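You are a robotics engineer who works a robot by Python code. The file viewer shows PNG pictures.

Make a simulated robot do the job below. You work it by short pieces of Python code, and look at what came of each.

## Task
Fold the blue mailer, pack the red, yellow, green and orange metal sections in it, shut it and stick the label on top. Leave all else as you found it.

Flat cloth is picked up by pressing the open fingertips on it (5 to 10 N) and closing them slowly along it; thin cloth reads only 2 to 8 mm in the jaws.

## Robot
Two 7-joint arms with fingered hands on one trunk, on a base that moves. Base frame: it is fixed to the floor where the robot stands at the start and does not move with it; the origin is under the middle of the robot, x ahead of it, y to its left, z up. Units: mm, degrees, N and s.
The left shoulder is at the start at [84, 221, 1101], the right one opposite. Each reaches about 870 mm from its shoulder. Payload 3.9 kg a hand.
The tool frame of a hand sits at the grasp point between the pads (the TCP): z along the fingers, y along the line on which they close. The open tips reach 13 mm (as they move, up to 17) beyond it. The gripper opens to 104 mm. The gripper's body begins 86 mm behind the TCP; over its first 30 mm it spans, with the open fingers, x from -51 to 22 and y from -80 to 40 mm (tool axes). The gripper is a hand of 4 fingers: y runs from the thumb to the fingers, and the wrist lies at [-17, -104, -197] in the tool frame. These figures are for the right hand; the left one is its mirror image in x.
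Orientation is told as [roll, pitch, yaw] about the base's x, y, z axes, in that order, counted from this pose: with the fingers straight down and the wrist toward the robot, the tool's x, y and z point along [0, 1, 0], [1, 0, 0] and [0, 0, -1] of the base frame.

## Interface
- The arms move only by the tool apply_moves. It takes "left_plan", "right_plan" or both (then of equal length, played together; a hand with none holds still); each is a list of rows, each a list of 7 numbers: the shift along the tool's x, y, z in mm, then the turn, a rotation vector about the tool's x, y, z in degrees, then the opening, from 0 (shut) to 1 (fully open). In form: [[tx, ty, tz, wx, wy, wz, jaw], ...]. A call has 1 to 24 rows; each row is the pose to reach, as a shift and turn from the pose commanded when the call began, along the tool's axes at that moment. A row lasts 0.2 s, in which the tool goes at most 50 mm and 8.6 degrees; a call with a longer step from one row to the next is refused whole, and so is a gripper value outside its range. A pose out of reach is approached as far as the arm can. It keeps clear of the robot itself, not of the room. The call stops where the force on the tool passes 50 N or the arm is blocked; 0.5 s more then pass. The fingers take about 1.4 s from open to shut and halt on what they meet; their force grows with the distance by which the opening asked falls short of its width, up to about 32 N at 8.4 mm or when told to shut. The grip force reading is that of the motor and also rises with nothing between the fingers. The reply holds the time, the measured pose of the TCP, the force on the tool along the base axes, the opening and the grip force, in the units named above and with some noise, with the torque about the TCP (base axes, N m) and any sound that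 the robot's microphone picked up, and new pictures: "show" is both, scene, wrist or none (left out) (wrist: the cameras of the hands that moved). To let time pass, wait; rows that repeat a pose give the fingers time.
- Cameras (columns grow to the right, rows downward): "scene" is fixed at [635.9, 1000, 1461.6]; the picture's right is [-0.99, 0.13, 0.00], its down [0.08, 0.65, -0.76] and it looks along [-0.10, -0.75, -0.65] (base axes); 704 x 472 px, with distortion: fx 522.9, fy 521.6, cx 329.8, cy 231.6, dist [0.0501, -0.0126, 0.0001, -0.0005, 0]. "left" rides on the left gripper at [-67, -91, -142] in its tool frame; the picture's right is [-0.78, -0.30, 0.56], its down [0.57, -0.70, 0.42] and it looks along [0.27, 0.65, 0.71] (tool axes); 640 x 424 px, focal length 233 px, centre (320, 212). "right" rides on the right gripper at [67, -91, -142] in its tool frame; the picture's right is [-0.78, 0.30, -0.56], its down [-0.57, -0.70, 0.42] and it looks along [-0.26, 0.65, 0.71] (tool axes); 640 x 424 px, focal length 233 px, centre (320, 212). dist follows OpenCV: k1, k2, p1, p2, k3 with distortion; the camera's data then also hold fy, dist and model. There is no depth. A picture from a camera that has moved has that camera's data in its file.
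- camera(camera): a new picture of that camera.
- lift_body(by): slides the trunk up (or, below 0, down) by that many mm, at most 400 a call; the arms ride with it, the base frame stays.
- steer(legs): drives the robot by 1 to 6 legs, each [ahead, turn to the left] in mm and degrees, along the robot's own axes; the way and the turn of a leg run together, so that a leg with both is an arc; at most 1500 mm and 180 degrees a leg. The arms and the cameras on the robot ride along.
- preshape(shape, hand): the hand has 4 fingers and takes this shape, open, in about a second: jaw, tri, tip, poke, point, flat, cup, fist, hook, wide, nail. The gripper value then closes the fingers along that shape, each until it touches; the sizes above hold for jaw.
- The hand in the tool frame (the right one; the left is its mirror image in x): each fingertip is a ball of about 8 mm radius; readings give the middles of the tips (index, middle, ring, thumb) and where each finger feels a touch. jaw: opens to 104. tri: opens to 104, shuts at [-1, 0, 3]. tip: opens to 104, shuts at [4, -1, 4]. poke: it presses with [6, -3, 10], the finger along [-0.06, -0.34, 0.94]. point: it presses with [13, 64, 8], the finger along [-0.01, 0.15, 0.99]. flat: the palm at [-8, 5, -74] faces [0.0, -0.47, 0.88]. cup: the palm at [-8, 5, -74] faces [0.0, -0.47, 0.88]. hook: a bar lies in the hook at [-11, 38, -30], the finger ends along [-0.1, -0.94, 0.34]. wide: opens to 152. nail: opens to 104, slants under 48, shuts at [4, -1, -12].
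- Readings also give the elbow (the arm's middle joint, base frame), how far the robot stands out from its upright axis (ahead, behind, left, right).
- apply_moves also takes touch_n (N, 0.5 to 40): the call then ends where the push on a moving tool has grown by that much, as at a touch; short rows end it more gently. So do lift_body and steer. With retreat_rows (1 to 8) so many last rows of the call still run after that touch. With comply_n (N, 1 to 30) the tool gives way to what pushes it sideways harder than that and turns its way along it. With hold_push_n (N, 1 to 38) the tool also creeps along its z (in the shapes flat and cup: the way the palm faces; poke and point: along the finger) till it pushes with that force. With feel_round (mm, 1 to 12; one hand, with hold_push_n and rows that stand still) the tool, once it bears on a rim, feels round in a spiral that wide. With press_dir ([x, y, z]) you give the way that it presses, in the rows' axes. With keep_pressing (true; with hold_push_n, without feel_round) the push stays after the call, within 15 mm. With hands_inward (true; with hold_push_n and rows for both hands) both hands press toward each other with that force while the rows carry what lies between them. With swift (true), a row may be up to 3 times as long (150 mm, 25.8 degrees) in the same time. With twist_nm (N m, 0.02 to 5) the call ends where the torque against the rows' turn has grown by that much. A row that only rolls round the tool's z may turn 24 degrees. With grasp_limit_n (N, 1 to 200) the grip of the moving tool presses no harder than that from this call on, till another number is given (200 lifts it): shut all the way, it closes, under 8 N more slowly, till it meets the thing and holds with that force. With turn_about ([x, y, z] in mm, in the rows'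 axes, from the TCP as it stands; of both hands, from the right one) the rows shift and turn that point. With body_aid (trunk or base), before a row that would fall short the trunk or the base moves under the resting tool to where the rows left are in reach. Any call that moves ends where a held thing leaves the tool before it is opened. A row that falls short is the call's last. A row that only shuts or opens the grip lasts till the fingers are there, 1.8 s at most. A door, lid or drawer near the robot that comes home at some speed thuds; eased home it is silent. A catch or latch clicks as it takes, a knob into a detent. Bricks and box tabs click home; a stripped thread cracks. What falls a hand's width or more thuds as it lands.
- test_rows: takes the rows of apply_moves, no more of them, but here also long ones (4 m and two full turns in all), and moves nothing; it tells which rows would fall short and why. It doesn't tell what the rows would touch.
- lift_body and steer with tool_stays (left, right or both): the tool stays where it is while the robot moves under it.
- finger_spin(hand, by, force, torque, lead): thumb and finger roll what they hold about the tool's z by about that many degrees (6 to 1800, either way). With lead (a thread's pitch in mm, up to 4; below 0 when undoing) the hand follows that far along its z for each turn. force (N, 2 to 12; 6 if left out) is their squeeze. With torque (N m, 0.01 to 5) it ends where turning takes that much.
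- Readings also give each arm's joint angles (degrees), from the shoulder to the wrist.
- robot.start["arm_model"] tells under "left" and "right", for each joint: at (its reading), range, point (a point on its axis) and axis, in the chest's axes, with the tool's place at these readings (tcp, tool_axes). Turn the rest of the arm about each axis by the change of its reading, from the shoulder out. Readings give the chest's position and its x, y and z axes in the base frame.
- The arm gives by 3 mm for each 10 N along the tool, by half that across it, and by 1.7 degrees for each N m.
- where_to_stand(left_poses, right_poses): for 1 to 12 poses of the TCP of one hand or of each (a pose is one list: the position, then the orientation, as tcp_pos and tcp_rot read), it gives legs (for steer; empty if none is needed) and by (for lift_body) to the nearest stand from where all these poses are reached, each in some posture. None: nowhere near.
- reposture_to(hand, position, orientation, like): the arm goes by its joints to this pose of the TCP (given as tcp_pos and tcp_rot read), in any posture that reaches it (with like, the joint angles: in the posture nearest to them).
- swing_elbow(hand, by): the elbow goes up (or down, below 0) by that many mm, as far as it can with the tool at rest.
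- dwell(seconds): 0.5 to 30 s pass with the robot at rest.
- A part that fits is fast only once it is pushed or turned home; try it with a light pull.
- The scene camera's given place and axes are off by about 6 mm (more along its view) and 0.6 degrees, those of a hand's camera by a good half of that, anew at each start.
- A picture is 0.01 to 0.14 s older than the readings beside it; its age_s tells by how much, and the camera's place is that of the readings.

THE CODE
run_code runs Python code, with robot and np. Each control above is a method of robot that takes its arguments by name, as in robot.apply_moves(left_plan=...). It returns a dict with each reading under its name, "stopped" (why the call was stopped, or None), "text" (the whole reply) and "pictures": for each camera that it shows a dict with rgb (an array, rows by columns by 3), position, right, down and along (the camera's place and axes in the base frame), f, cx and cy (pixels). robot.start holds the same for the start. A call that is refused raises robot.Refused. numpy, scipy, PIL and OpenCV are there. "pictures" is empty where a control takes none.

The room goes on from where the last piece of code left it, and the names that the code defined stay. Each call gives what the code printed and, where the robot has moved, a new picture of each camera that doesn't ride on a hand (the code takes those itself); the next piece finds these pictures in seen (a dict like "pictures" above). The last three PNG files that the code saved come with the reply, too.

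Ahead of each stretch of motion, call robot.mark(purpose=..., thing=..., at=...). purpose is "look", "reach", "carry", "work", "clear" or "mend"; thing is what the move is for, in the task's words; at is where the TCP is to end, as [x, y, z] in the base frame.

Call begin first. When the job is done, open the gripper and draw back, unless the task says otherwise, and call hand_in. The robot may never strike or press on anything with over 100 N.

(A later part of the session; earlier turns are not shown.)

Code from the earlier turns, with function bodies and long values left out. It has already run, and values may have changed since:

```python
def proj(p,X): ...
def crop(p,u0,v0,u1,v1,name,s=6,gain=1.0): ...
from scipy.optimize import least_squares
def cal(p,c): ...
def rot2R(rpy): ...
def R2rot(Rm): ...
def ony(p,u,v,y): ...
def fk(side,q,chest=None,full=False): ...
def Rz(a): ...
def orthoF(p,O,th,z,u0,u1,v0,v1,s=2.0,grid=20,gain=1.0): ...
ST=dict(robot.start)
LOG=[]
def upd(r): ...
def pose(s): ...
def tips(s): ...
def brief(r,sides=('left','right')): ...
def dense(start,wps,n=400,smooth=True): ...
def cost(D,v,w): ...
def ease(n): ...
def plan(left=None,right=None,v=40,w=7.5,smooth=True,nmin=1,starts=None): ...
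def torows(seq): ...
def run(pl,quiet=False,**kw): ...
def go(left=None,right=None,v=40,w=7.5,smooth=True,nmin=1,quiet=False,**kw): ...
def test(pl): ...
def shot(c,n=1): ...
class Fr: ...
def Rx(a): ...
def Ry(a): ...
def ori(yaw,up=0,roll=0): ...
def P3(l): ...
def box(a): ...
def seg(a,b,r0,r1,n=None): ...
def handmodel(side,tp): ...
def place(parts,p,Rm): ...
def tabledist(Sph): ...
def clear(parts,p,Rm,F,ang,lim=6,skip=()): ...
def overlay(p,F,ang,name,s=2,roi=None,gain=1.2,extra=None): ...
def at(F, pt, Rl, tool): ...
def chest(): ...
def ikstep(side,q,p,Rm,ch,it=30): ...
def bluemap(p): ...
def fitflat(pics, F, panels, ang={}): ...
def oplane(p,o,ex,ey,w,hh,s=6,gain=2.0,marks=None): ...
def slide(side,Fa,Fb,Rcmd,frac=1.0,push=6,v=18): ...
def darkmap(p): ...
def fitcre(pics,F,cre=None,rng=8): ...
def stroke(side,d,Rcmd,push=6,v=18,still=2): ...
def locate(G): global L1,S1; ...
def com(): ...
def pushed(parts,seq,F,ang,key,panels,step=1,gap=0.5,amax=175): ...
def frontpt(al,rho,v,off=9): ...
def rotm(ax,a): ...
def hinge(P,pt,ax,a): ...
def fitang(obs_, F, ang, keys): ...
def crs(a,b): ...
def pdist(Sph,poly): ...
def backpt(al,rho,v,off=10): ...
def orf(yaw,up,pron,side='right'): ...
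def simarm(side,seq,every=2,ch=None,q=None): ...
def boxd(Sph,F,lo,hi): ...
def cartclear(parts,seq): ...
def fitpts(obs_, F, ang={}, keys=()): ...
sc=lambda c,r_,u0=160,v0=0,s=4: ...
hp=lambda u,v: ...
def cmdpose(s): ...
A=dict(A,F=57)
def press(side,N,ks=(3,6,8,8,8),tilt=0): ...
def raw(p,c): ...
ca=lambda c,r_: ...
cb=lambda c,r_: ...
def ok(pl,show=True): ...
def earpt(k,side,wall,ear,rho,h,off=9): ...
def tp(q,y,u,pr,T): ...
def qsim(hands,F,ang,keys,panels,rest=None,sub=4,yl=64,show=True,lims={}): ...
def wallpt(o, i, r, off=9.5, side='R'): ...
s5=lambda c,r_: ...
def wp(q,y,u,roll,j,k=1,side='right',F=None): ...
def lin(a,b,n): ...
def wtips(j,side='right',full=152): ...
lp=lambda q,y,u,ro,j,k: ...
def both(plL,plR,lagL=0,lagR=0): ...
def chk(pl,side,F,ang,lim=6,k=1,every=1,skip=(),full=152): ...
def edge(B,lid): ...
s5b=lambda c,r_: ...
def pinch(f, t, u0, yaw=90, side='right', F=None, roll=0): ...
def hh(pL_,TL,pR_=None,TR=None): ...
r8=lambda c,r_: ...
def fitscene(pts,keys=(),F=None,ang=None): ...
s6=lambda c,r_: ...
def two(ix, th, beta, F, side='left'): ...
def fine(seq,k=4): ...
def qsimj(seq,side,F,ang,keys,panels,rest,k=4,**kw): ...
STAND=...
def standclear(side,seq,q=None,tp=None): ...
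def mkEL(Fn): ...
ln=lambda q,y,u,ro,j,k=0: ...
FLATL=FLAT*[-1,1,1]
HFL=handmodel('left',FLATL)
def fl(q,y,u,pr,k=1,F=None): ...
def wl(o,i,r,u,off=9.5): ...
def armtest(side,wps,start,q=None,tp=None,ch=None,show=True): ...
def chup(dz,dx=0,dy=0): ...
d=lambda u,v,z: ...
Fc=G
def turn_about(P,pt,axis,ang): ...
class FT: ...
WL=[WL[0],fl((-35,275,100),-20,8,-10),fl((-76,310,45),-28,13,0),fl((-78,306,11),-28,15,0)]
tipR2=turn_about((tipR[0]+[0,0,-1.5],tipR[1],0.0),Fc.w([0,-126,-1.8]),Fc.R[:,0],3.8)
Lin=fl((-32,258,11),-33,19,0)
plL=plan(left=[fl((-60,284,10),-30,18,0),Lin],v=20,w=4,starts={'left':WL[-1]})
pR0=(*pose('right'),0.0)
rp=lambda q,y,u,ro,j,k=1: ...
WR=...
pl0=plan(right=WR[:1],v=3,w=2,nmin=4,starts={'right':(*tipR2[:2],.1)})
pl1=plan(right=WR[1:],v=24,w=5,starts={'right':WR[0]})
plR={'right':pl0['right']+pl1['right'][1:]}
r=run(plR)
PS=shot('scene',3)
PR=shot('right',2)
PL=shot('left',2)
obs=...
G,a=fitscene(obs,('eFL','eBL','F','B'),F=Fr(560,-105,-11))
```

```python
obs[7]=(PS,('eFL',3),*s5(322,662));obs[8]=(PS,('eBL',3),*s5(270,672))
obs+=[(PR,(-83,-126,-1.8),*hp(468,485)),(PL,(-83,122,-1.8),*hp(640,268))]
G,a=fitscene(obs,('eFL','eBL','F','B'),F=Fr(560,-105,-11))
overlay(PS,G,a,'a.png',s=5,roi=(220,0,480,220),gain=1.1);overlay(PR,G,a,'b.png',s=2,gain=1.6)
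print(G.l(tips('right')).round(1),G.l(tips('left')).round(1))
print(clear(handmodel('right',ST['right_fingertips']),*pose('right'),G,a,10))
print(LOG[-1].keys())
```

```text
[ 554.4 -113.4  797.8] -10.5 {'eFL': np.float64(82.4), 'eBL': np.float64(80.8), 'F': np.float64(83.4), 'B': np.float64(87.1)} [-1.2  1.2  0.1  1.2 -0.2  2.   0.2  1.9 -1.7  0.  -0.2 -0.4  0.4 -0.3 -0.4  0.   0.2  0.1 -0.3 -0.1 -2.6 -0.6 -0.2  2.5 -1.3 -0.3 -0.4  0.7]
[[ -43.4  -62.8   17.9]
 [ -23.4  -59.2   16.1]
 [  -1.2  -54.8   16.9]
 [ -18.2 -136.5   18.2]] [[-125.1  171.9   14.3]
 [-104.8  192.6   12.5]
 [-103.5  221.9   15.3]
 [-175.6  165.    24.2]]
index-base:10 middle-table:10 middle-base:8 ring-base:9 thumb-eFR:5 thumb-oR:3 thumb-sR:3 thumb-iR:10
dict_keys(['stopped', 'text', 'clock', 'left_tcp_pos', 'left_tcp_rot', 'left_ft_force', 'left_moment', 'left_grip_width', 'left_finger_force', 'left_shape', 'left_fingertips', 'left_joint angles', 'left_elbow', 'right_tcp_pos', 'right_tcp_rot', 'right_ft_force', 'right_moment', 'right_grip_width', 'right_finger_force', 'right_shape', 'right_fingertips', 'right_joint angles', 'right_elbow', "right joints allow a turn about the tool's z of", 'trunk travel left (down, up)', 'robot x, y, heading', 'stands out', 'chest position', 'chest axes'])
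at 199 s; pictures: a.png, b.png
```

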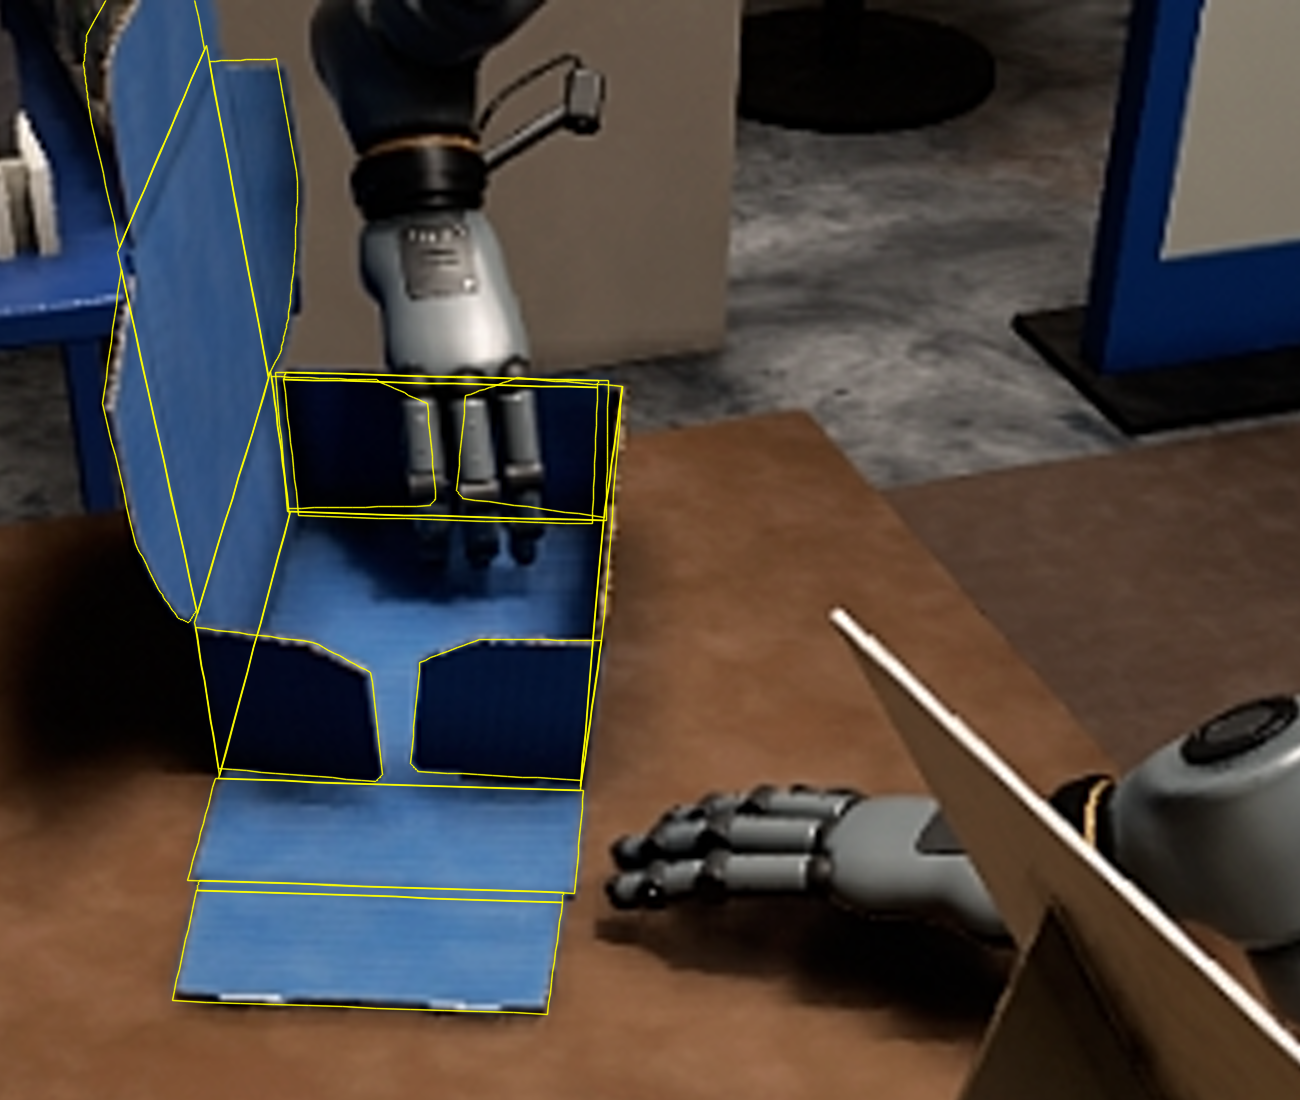

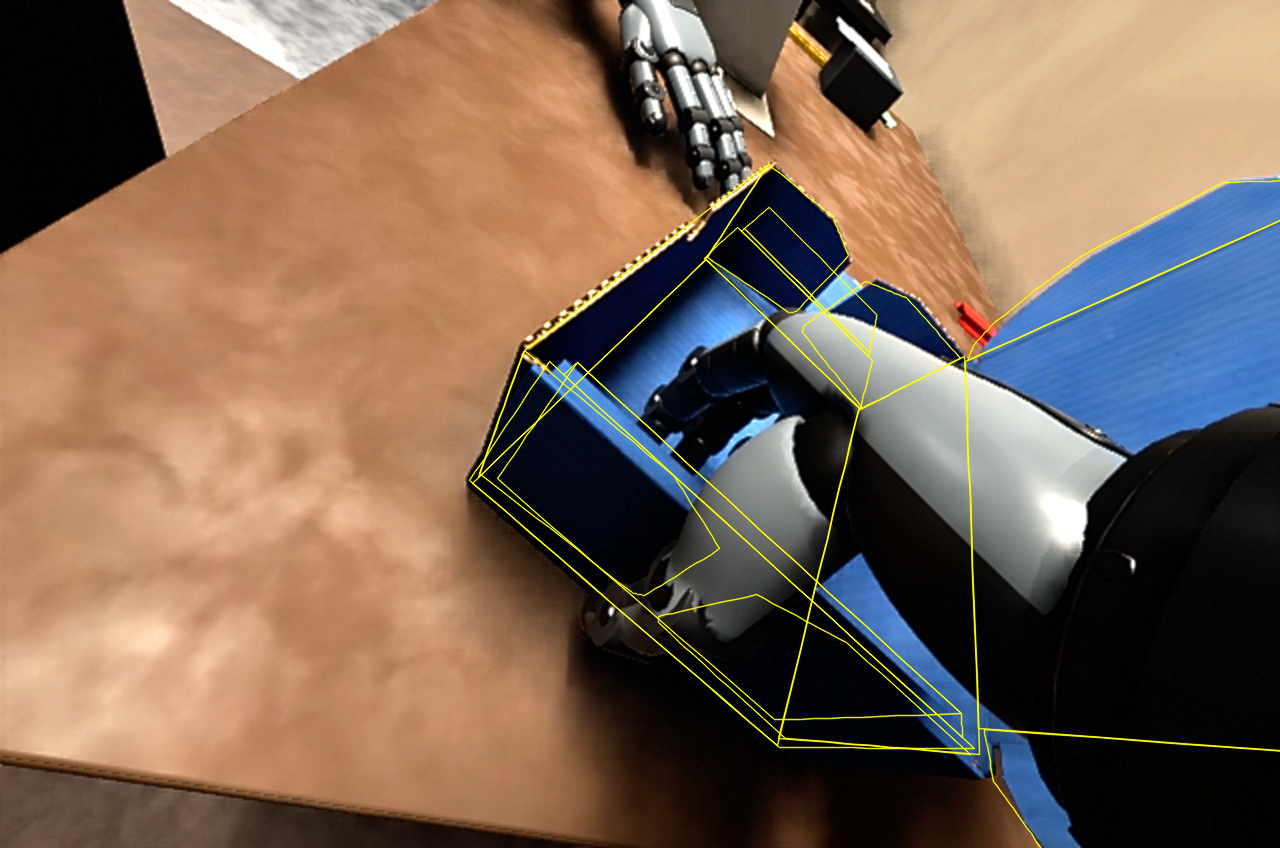

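```python
Fc=G;A.update(a)
pR0=(*pose('right'),.4)
w1=pinch((-84,38),(-140,38),-14,90,'right',Fc,2);w2=pinch((-107,46),(-135,46),-12,90,'right',Fc,2);w3=(*pinch((-110,46),(-131,46),-12,90,'right',Fc,2)[:2],0.0)
pl=plan(right=[w1,w2,w3],v=7,w=2.5);pl['right']+=[w3]
chk(pl,'right',Fc,A,lim=4);assert ok(pl)
robot.mark(purpose='mend',thing='blue mailer: right wall',at=w3[0].round().tolist())
r=run(pl);assert not r['stopped'];print(Fc.l(tips('right')).round(1))
```

```text
0 j0.40 [-23. -59.  15.] [ -19. -136.   18.] thumb-oR:3 thumb-sR:3
1 j0.39 [-21. -60.  17.] [ -18. -136.   19.] thumb-oR:4
2 j0.37 [-17. -63.  20.] [ -17. -136.   22.] thumb-oR:4
3 j0.34 [-12. -68.  25.] [ -16. -136.   26.] 
4 j0.31 [ -8. -73.  30.] [ -15. -137.   31.] 
5 j0.28 [ -4. -79.  34.] [ -14. -139.   35.] 
6 j0.23 [ -2. -88.  39.] [ -14. -139.   40.] 
7 j0.15 [ -1. -99.  44.] [ -12. -138.   44.] 
8 j0.05 [  -1. -109.   46.] [ -12. -133.   46.] index-iR:-2 middle-iR:-2 ring-iR:-2 thumb-eFR:3 thumb-oR:2
9 j0.00 [  -1. -112.   45.] [ -12. -129.   46.] index-eFR:1 index-oR:2 index-iR:-5 middle-eBR:4 middle-oR:2 middle-iR:-5 ring-eBR:1 ring-oR:2 ring-iR:-5 thumb-eFR:-2 thumb-oR:-2
10 j0.00 [  -1. -112.   45.] [ -12. -129.   46.] index-eFR:1 index-oR:2 index-iR:-5 middle-eBR:4 middle-oR:2 middle-iR:-5 ring-eBR:1 ring-oR:2 ring-iR:-5 thumb-eFR:-2 thumb-oR:-2
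t 201.1 stopped: None
  right [521.1, -230.9, 845.5] [2.3, -4.5, 79.4] F [-0.3, -0.5, 0.9] M [0.0, -0.01, 0.02] w 13.5 gf 5.2 elb [226.3, -465.9, 1185.6] q [43.3, 70.1, -62.6, 95.7, 117.8, -47.8, -65.9]
  * right_touch : [None, None, None, [0.4, -3.5, 3.8]]
  * right joints allow a turn about the tool's z of : [20.0, -140.0]
[[ -20.8  -97.9   46. ]
 [  -1.1 -108.1   44.5]
 [  19.7 -104.9   48.5]
 [ -11.  -133.3   43.3]]
at 201 s; pictures: scene
```

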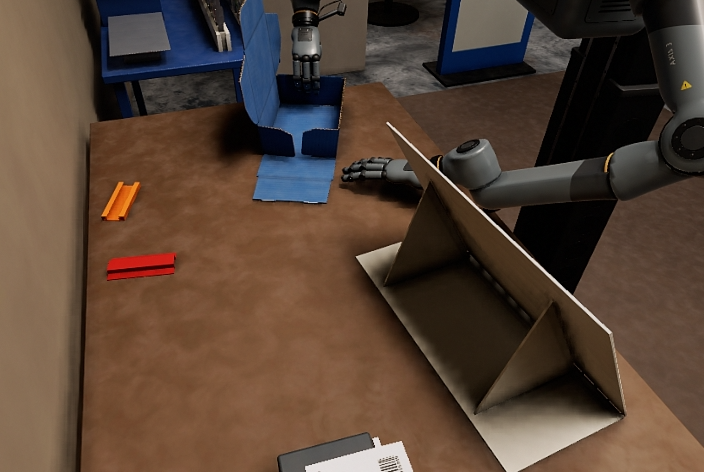

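```python
PS=shot('scene',3);PR=shot('right',2)
overlay(PS,Fc,A,'a.png',s=5,roi=(220,0,480,220),gain=1.1);overlay(PR,Fc,A,'b.png',s=2,gain=1.6)
```

```text
at 201 s; pictures: a.png, b.png
```

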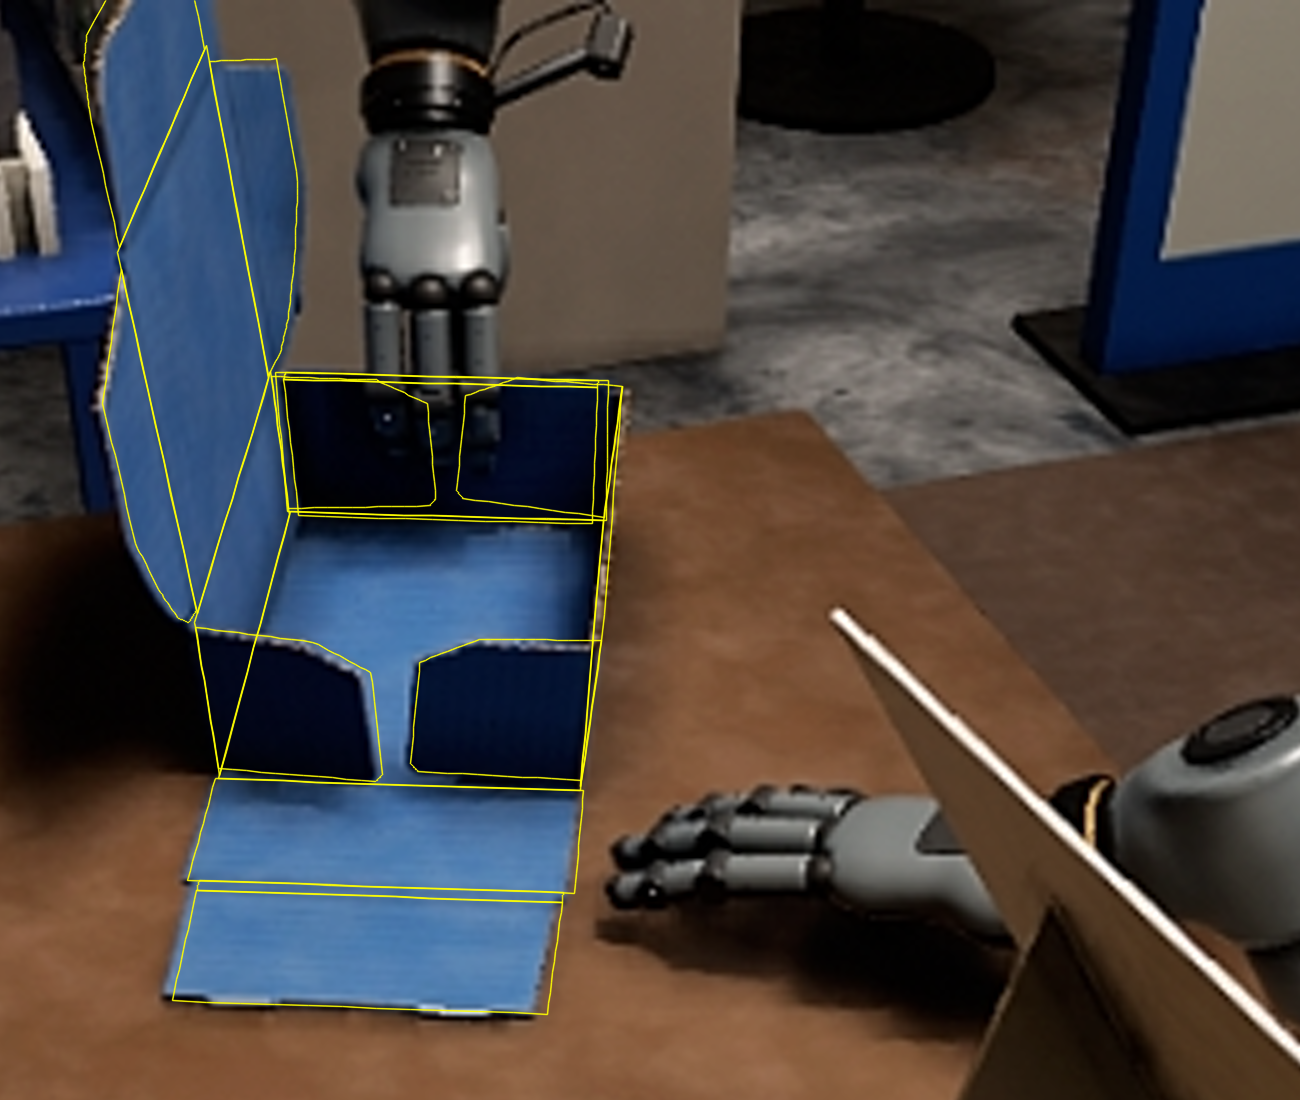

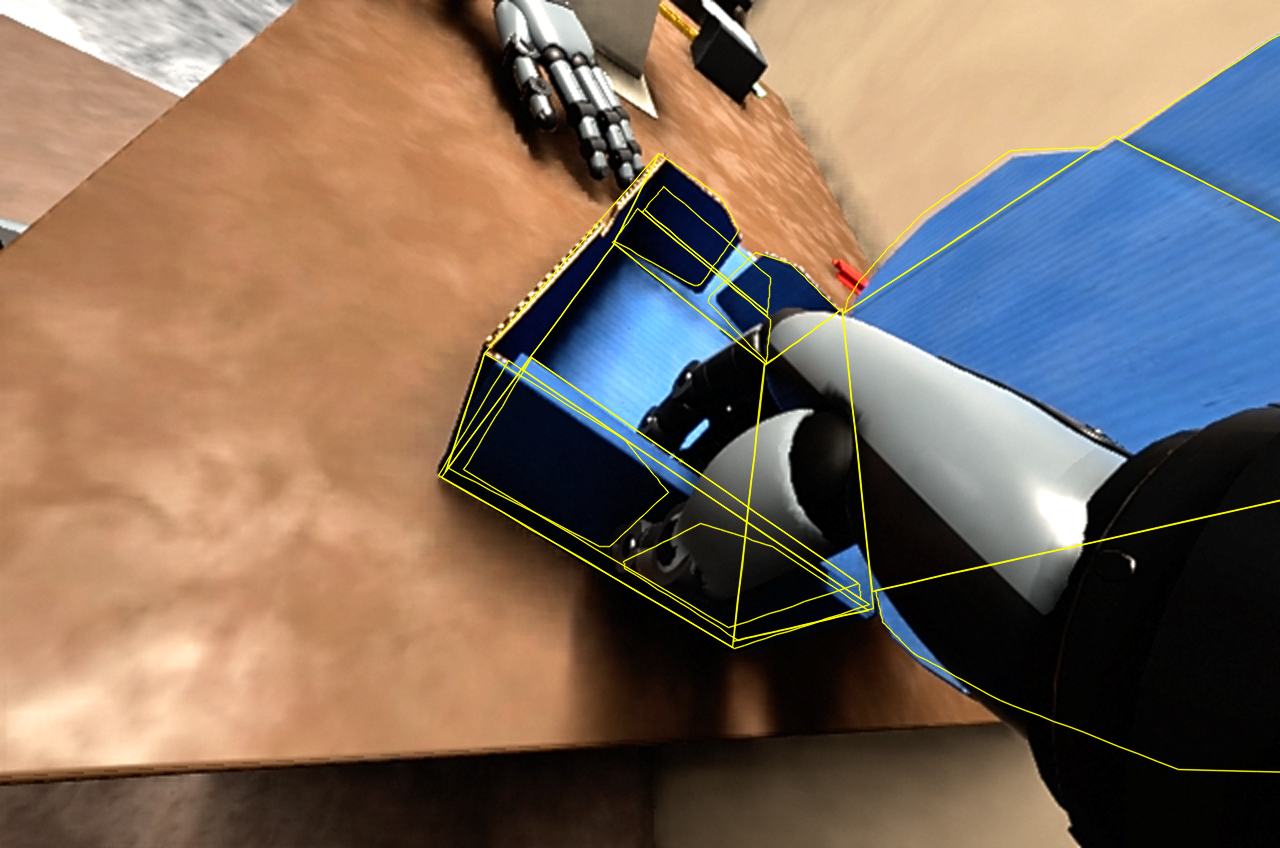

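```python
Fold=Fr(555.5,-113,-11.2);Fn=Fr(568,-158,-3)
def carryF(P,Fa,Fb): Q=Fb.R@Fa.R.T;return (Fb.w(Fa.l(P[0])),Q@P[1],P[2])
s0=(*pose('right'),0.0);s1=carryF((s0[0]+[0,0,.5],s0[1],0.0),Fold,Fn)
Fc=Fn
dn=(s1[0]+[0,0,-5.5],s1[1],0.0)
tipR=turn_about((dn[0]+d(0,-2,-1),dn[1],0.0),Fc.w([0,-126,-1.8]),Fc.R[:,0],9.3)
pl={'right':plan(right=[s1],v=14,w=2.5,starts={'right':s0})['right']+plan(right=[dn],v=4,starts={'right':s1})['right'][1:]+plan(right=[tipR],v=3,w=2.2,starts={'right':dn})['right'][1:]}
print(len(pl['right']));assert ok(pl)
robot.mark(purpose='mend',thing='blue mailer',at=tipR[0].round().tolist())
r=run(pl);assert not r['stopped'];print(Fc.l(tips('right')).round(1),Fc.l(tips('left')).round(1))
PS=shot('scene',2);PL=shot('left',2)
overlay(PS,FT(Fc,6),A,'a.png',s=5,roi=(220,0,480,220),gain=1.1)
overlay(PL,FT(Fc,6),A,'b.png',s=2)
```

```text
15
t 204.1 stopped: None
  right [552.4, -285.7, 843.7] [1.9, -13.8, 88.0] F [0.2, 2.0, 6.9] M [-0.03, -0.06, 0.07] w 11.3 gf 31.7 elb [252.6, -440.3, 1155.0] q [43.0, 60.0, -53.9, 66.8, 130.6, -70.4, -93.2]
  * right_touch : [[8.8, 12.4, 1.9], [-11.1, 9.4, 2.6], [-30.1, 6.6, -2.0], [0.3, 0.3, 2.4]]
  * right joints allow a turn about the tool's z of : [50.0, -100.0]
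[[ -17.2 -112.1   48.5]
 [   1.1 -114.3   45. ]
 [  21.  -115.1   48.6]
 [  -9.4 -132.5   44.2]] [[-118.3  231.1   14.5]
 [ -95.5  249.    12.7]
 [ -90.4  277.9   15.5]
 [-169.3  230.9   24.4]]
at 204 s; pictures: scene, a.png, b.png
```

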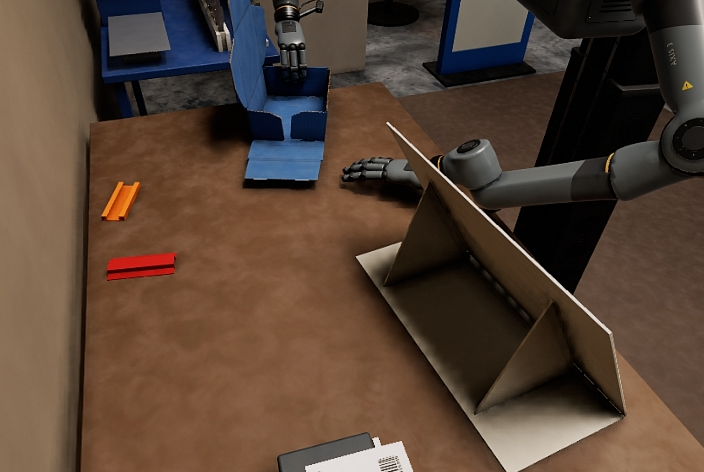

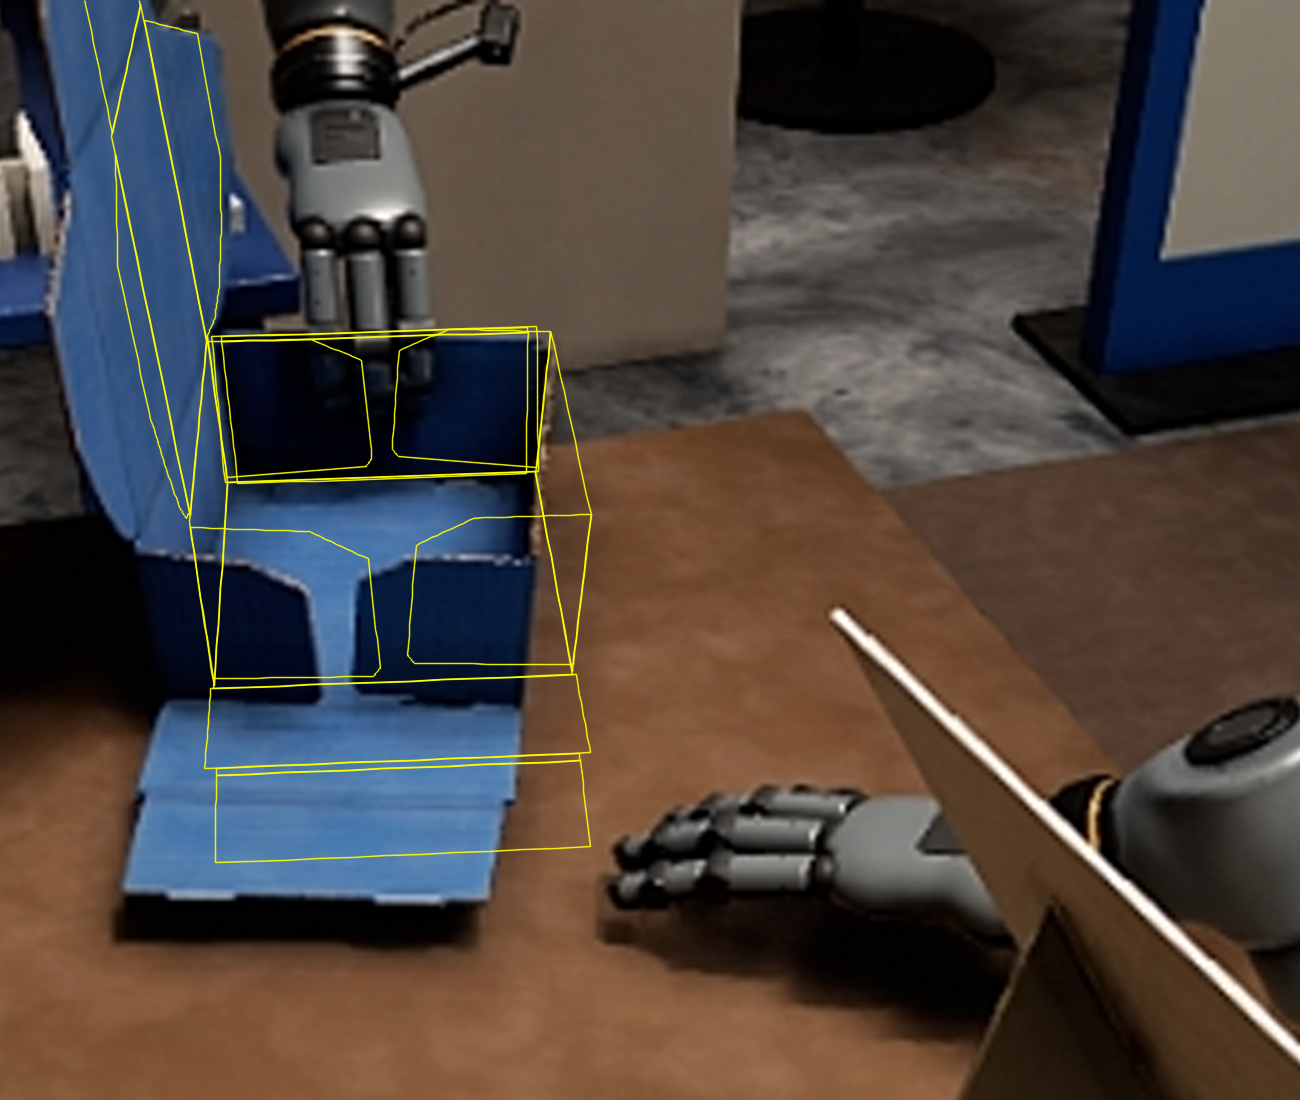

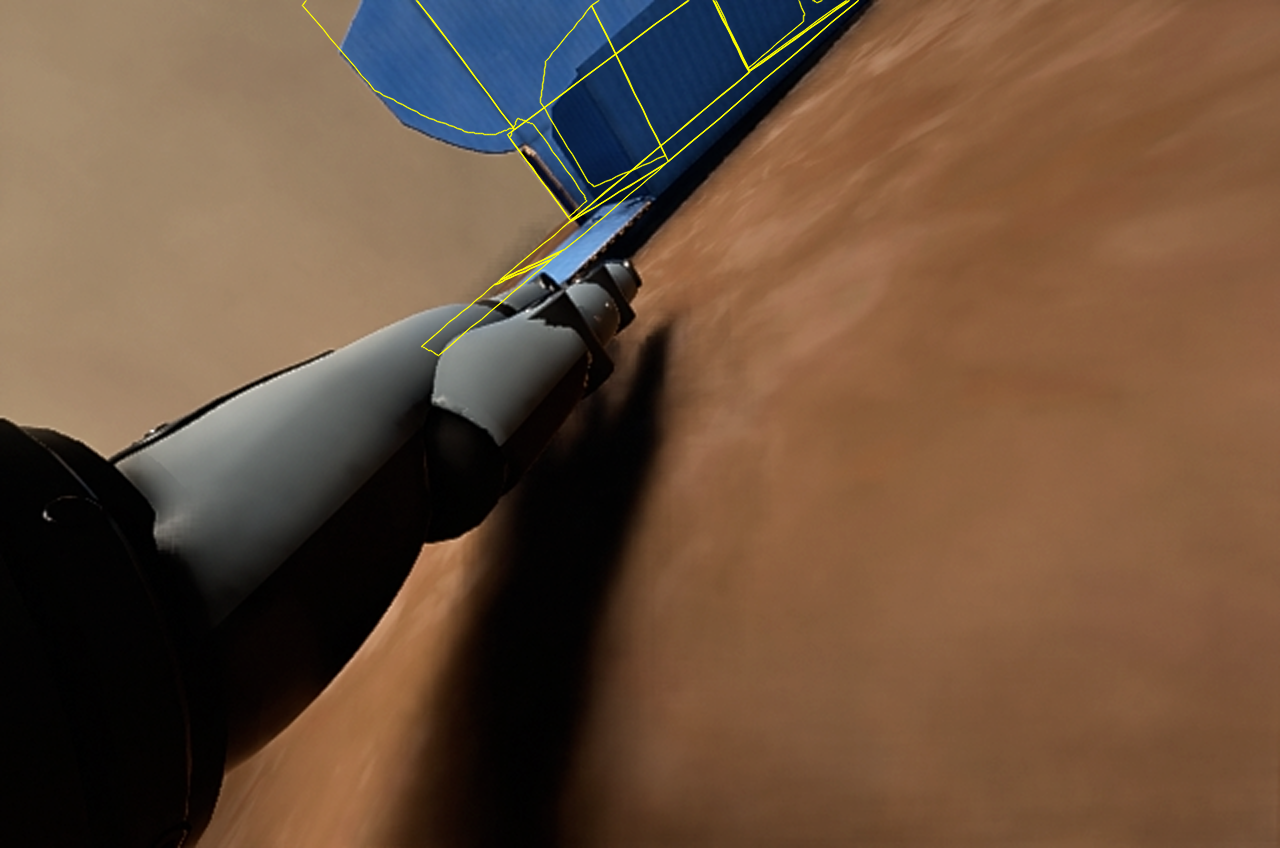

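```python
def fitT(obs_,F,ang,keys=(),t0=3):
    def res(x):
        G=FT(Fr(*x[:3]),x[3]);a=dict(ang);a.update(zip(keys,x[4:]));B=box(a)
        return np.concatenate([proj(p,G.w(B[m[0]][m[1]] if isinstance(m[0],str) else m))[0]-[u,v] for p,m,u,v in obs_])
    s=least_squares(res,[F.o[0],F.o[1],F.th,t0]+[ang.get(k,45) for k in keys],loss='soft_l1');a=dict(ang);a.update(zip(keys,s.x[4:].round(1)))
    print(s.x.round(1),s.fun.round(1));return Fr(*s.x[:3]),s.x[3],a
PR=shot('right',2)
obs=[(PS,(76,285.5,0),*s5b(124,892)),(PS,(-76,285.5,0),*s5b(490,899)),(PS,(83,202.5,0),*s5b(138,790)),(PS,(-83,202.5,0),*s5b(514,799)),
(PS,('eFL',5),*s5b(535,561)),(PS,('eFL',3),*s5b(360,577)),(PS,('eBL',3),*s5b(310,588)),(PS,('eBL',5),*s5b(135,548)),(PS,('F',1),*s5b(553,340)),(PL,(-83,124.5,0),*hp(653,199))]
G,tl,a=fitT(obs,Fc,A,('eFL','eBL','F','B'))
overlay(PS,FT(G,tl),a,'a.png',s=5,roi=(220,0,480,220),gain=1.1);overlay(PR,FT(G,tl),a,'b.png',s=2,gain=1.6)
print(G.l(tips('right')).round(1),G.l(tips('left')).round(1))
```

```text
[ 579.2 -162.9   -8.9    2.9   83.    78.7   84.1   85.9] [-0.4  0.4  0.2  0.4 -0.4 -0.1  0.4 -0.6  0.3 -1.5 -0.1  0.  -0.3 -0.2  0.5 -0.3 -0.1 -0.   0.2  0.6]
[[ -17.4 -110.2   48.5]
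 [   1.1 -110.4   45. ]
 [  20.9 -109.2   48.6]
 [  -7.6 -129.6   44.2]] [[-153.4  220.7   14.5]
 [-132.5  240.9   12.7]
 [-130.4  270.2   15.5]
 [-204.   215.2   24.4]]
at 204 s; pictures: a.png, b.png
```

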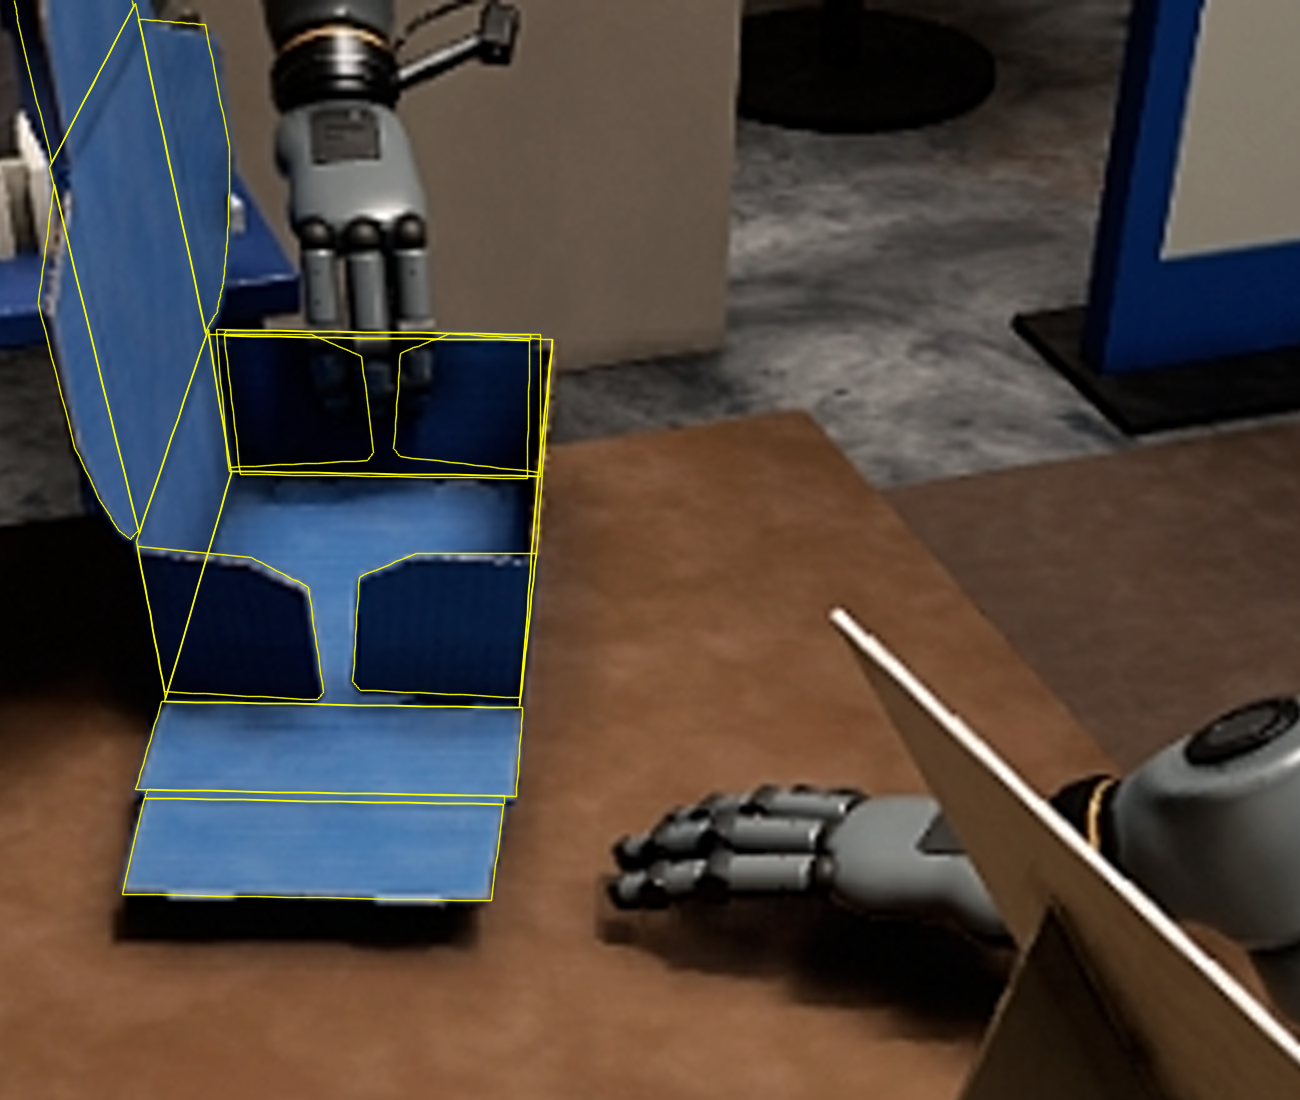

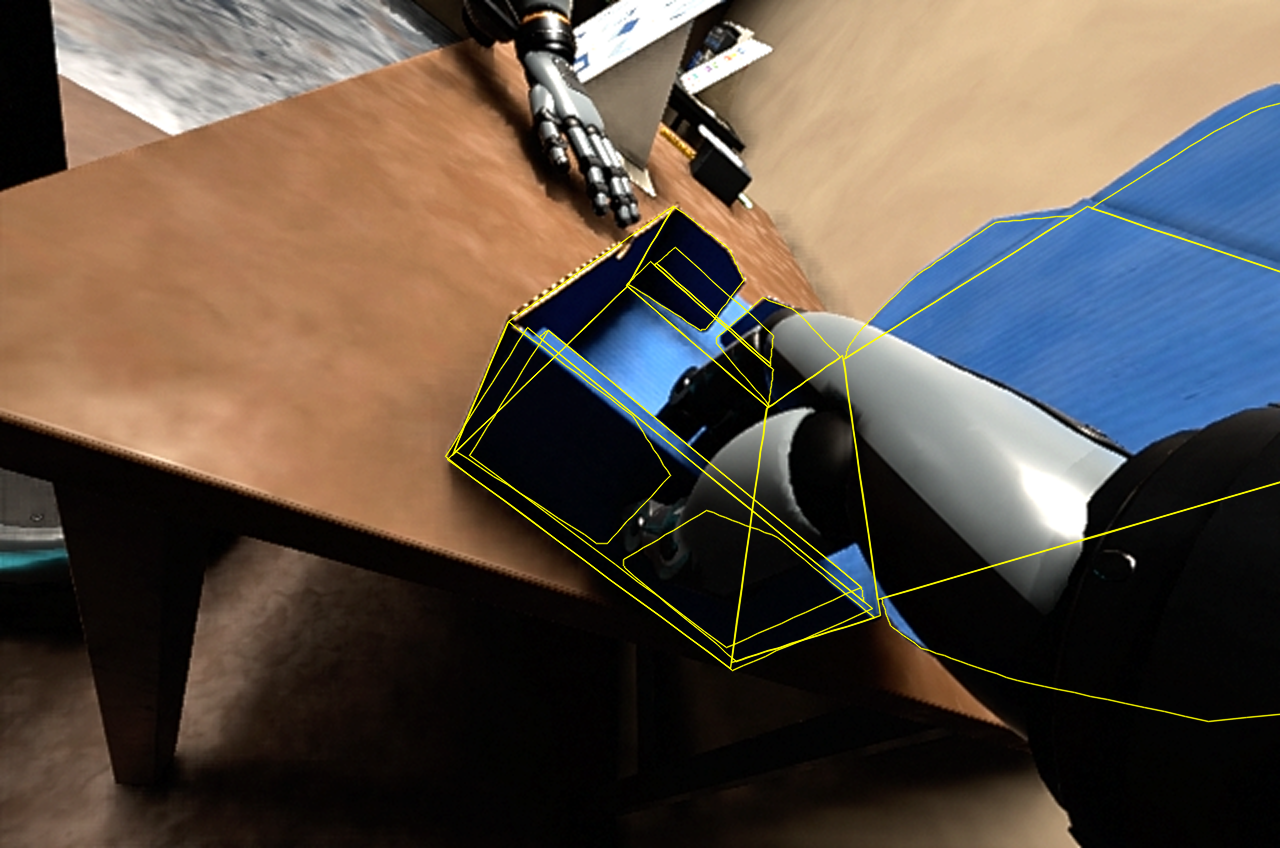

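```python
Fc=G;A.update(a)
tipR2=turn_about((tipR[0]+[0,0,-1],tipR[1],0.0),Fc.w([0,-126,-1.8]),Fc.R[:,0],4.0)
plR=plan(right=[tipR2],v=2,w=1.6,starts={'right':tipR})
Lin=fl((-34,254,11),-27,20,0)
plL=plan(left=[Lin],v=20,w=4)
for i,(p,Rm,j) in enumerate(plL['left']): print(i,Fc.l(p+Rm@FLATL[1]).round(),clear(HFL,p,Rm,FT(Fc,6.5),A,5))
print(standclear('left',plL['left'],tp=FLATL),len(plR['right']))
pl=both(plL,plR,2,0);assert ok(pl)
robot.mark(purpose='mend',thing='blue mailer: left side wall',at=Lin[0].round().tolist())
r=run(pl);assert not r['stopped'];print(Fc.l(tips('right')).round(1),Fc.l(tips('left')).round(1))
PS=shot('scene',2);PL=shot('left',2)
overlay(PS,FT(Fc,6.5),A,'a.png',s=5,roi=(220,0,480,220),gain=1.1)
overlay(PL,FT(Fc,6.5),A,'b.png',s=2)
```

```text
0 [-132.  241.   14.] 
1 [-124.  242.   14.] 
2 [-107.  244.   13.] 
3 [-91. 246.  13.] 
4 [-75. 248.  12.] 
5 [-58. 251.  12.] 
6 [-42. 253.  11.] middle-iL:4
7 [-34. 254.  11.] index-iL:2 middle-table:5 middle-iL:2
[45, 41, 32, 23, 13, 5, -2, -6] 4
t 206.4 stopped: None
  left [503.4, 139.6, 754.7] [-0.3, -20.3, -35.6] F [0.0, -0.5, 0.3] M [-0.02, -0.02, -0.02] w 96.0 gf 0.1 elb [129.8, 433.0, 1051.0] q [8.7, 51.2, -54.3, 90.3, -45.6, -3.4, 90.7]
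  right [551.7, -290.3, 842.1] [1.5, -17.7, 88.0] F [1.7, 1.1, 7.7] M [0.06, -0.06, -0.01] w 11.2 gf 31.7 elb [252.1, -434.7, 1149.0] q [41.9, 58.5, -51.5, 62.5, 133.2, -73.4, -97.0]
  * right_touch : [[9.7, 11.2, 2.3], [-10.8, 9.0, 3.2], [-30.0, 7.1, -2.5], [-1.1, 1.4, 2.3]]
  * left joints allow a turn about the tool's z of : [300.0, -170.0]
  * right joints allow a turn about the tool's z of : [60.0, -90.0]
[[ -17.4 -115.4   47. ]
 [   1.8 -115.4   43.5]
 [  21.  -114.2   48.1]
 [  -7.6 -134.9   41.8]] [[ -56.4  236.8   12.5]
 [ -34.7  255.9   11.9]
 [ -30.7  284.8   13.1]
 [-107.4  234.4   21.4]]
at 206 s; pictures: scene, a.png, b.png
```

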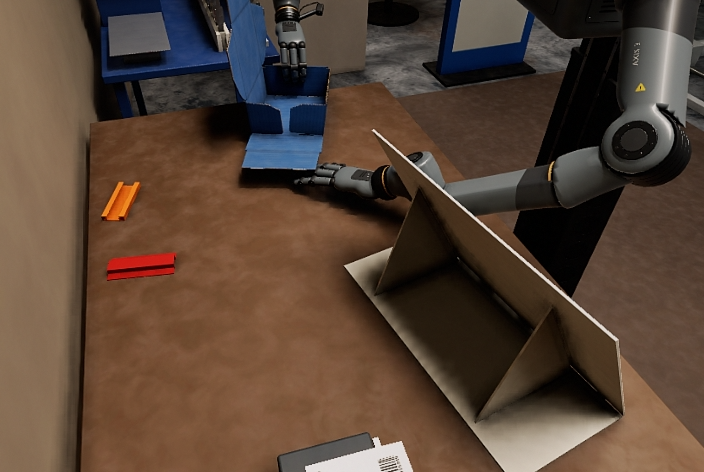

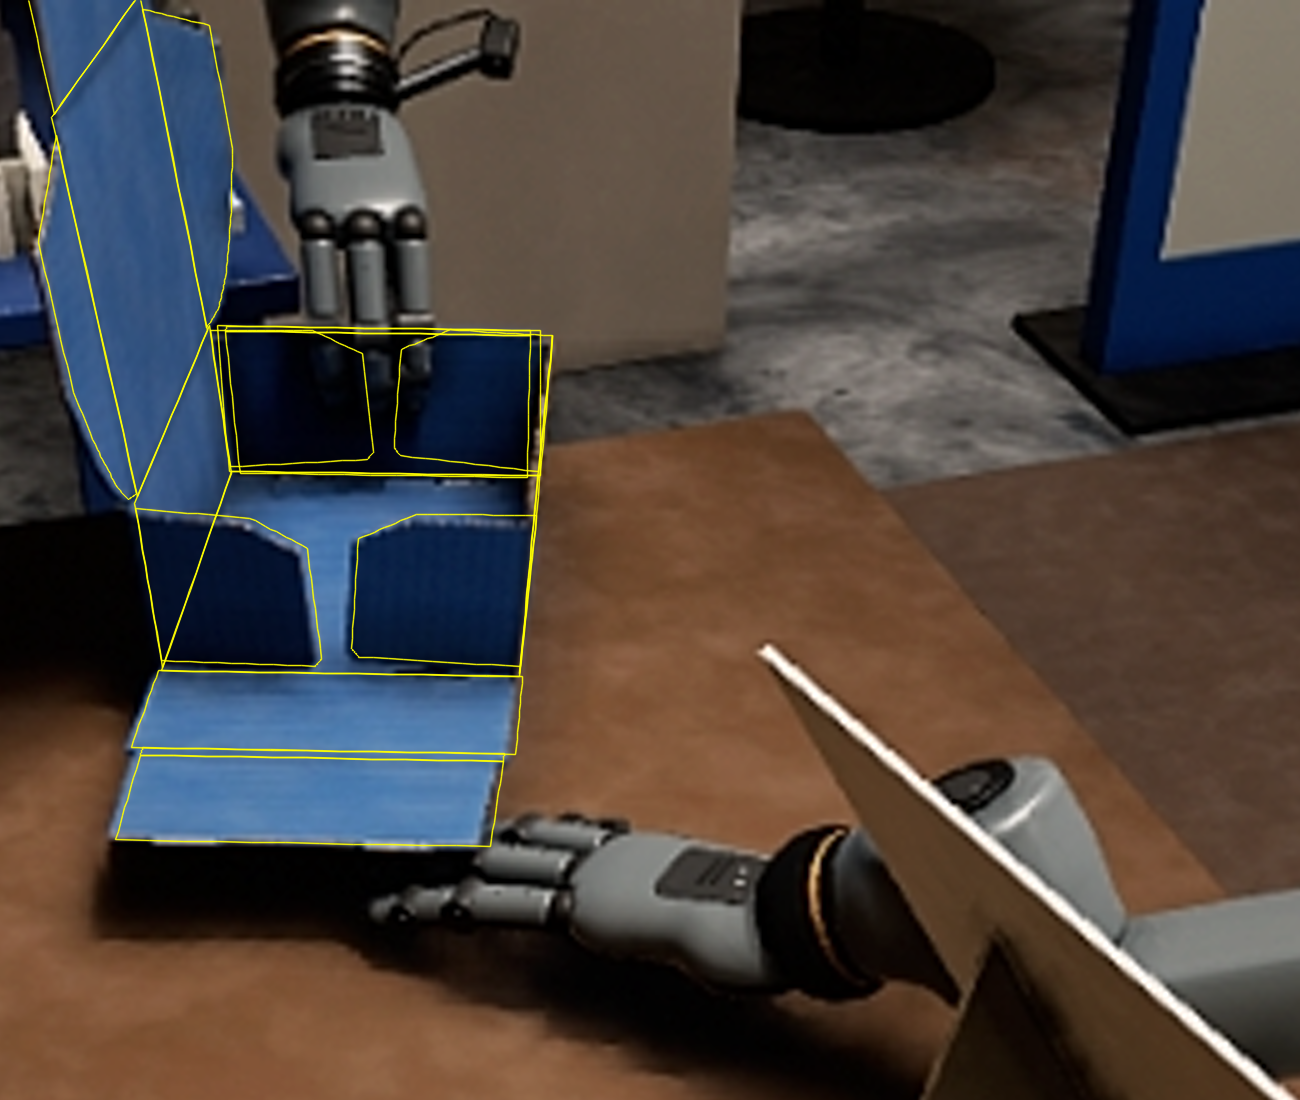

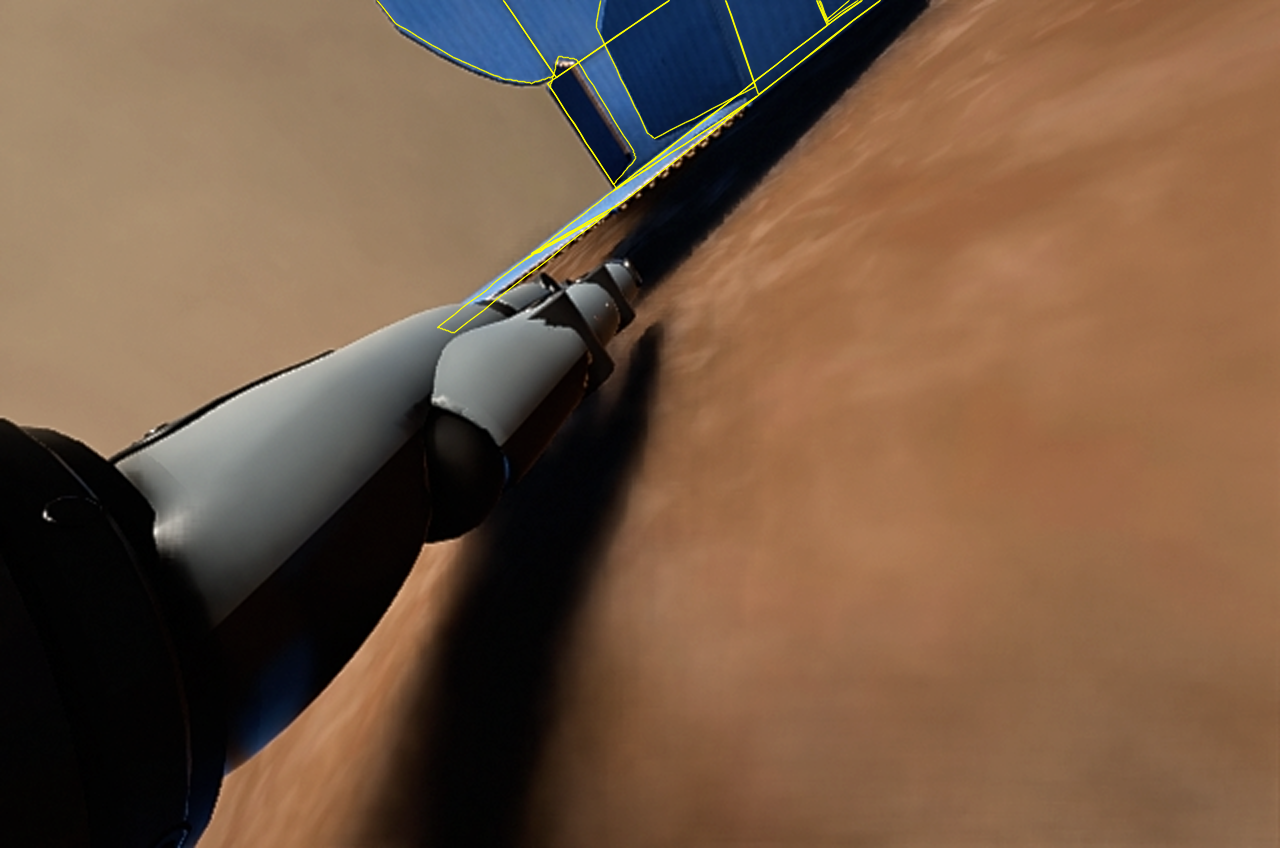

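```python
PS=shot('scene',4)
overlay(PS,Fc,None,'a.png',s=3,roi=(320,100,660,472),gain=1.3,extra=list(STAND))
print(STAND)
crop(PS,330,115,430,310,'b.png',s=6,gain=1.3)
```

```text
[array([[ 320.,  286.,  796.],
       [ 196.,  684.,  796.],
       [ 331.,  724., 1050.],
       [ 463.,  328., 1060.]]), array([[503., 340., 798.],
       [379., 738., 798.],
       [196., 684., 798.],
       [320., 286., 798.]])]
at 206 s; pictures: a.png, b.png
```

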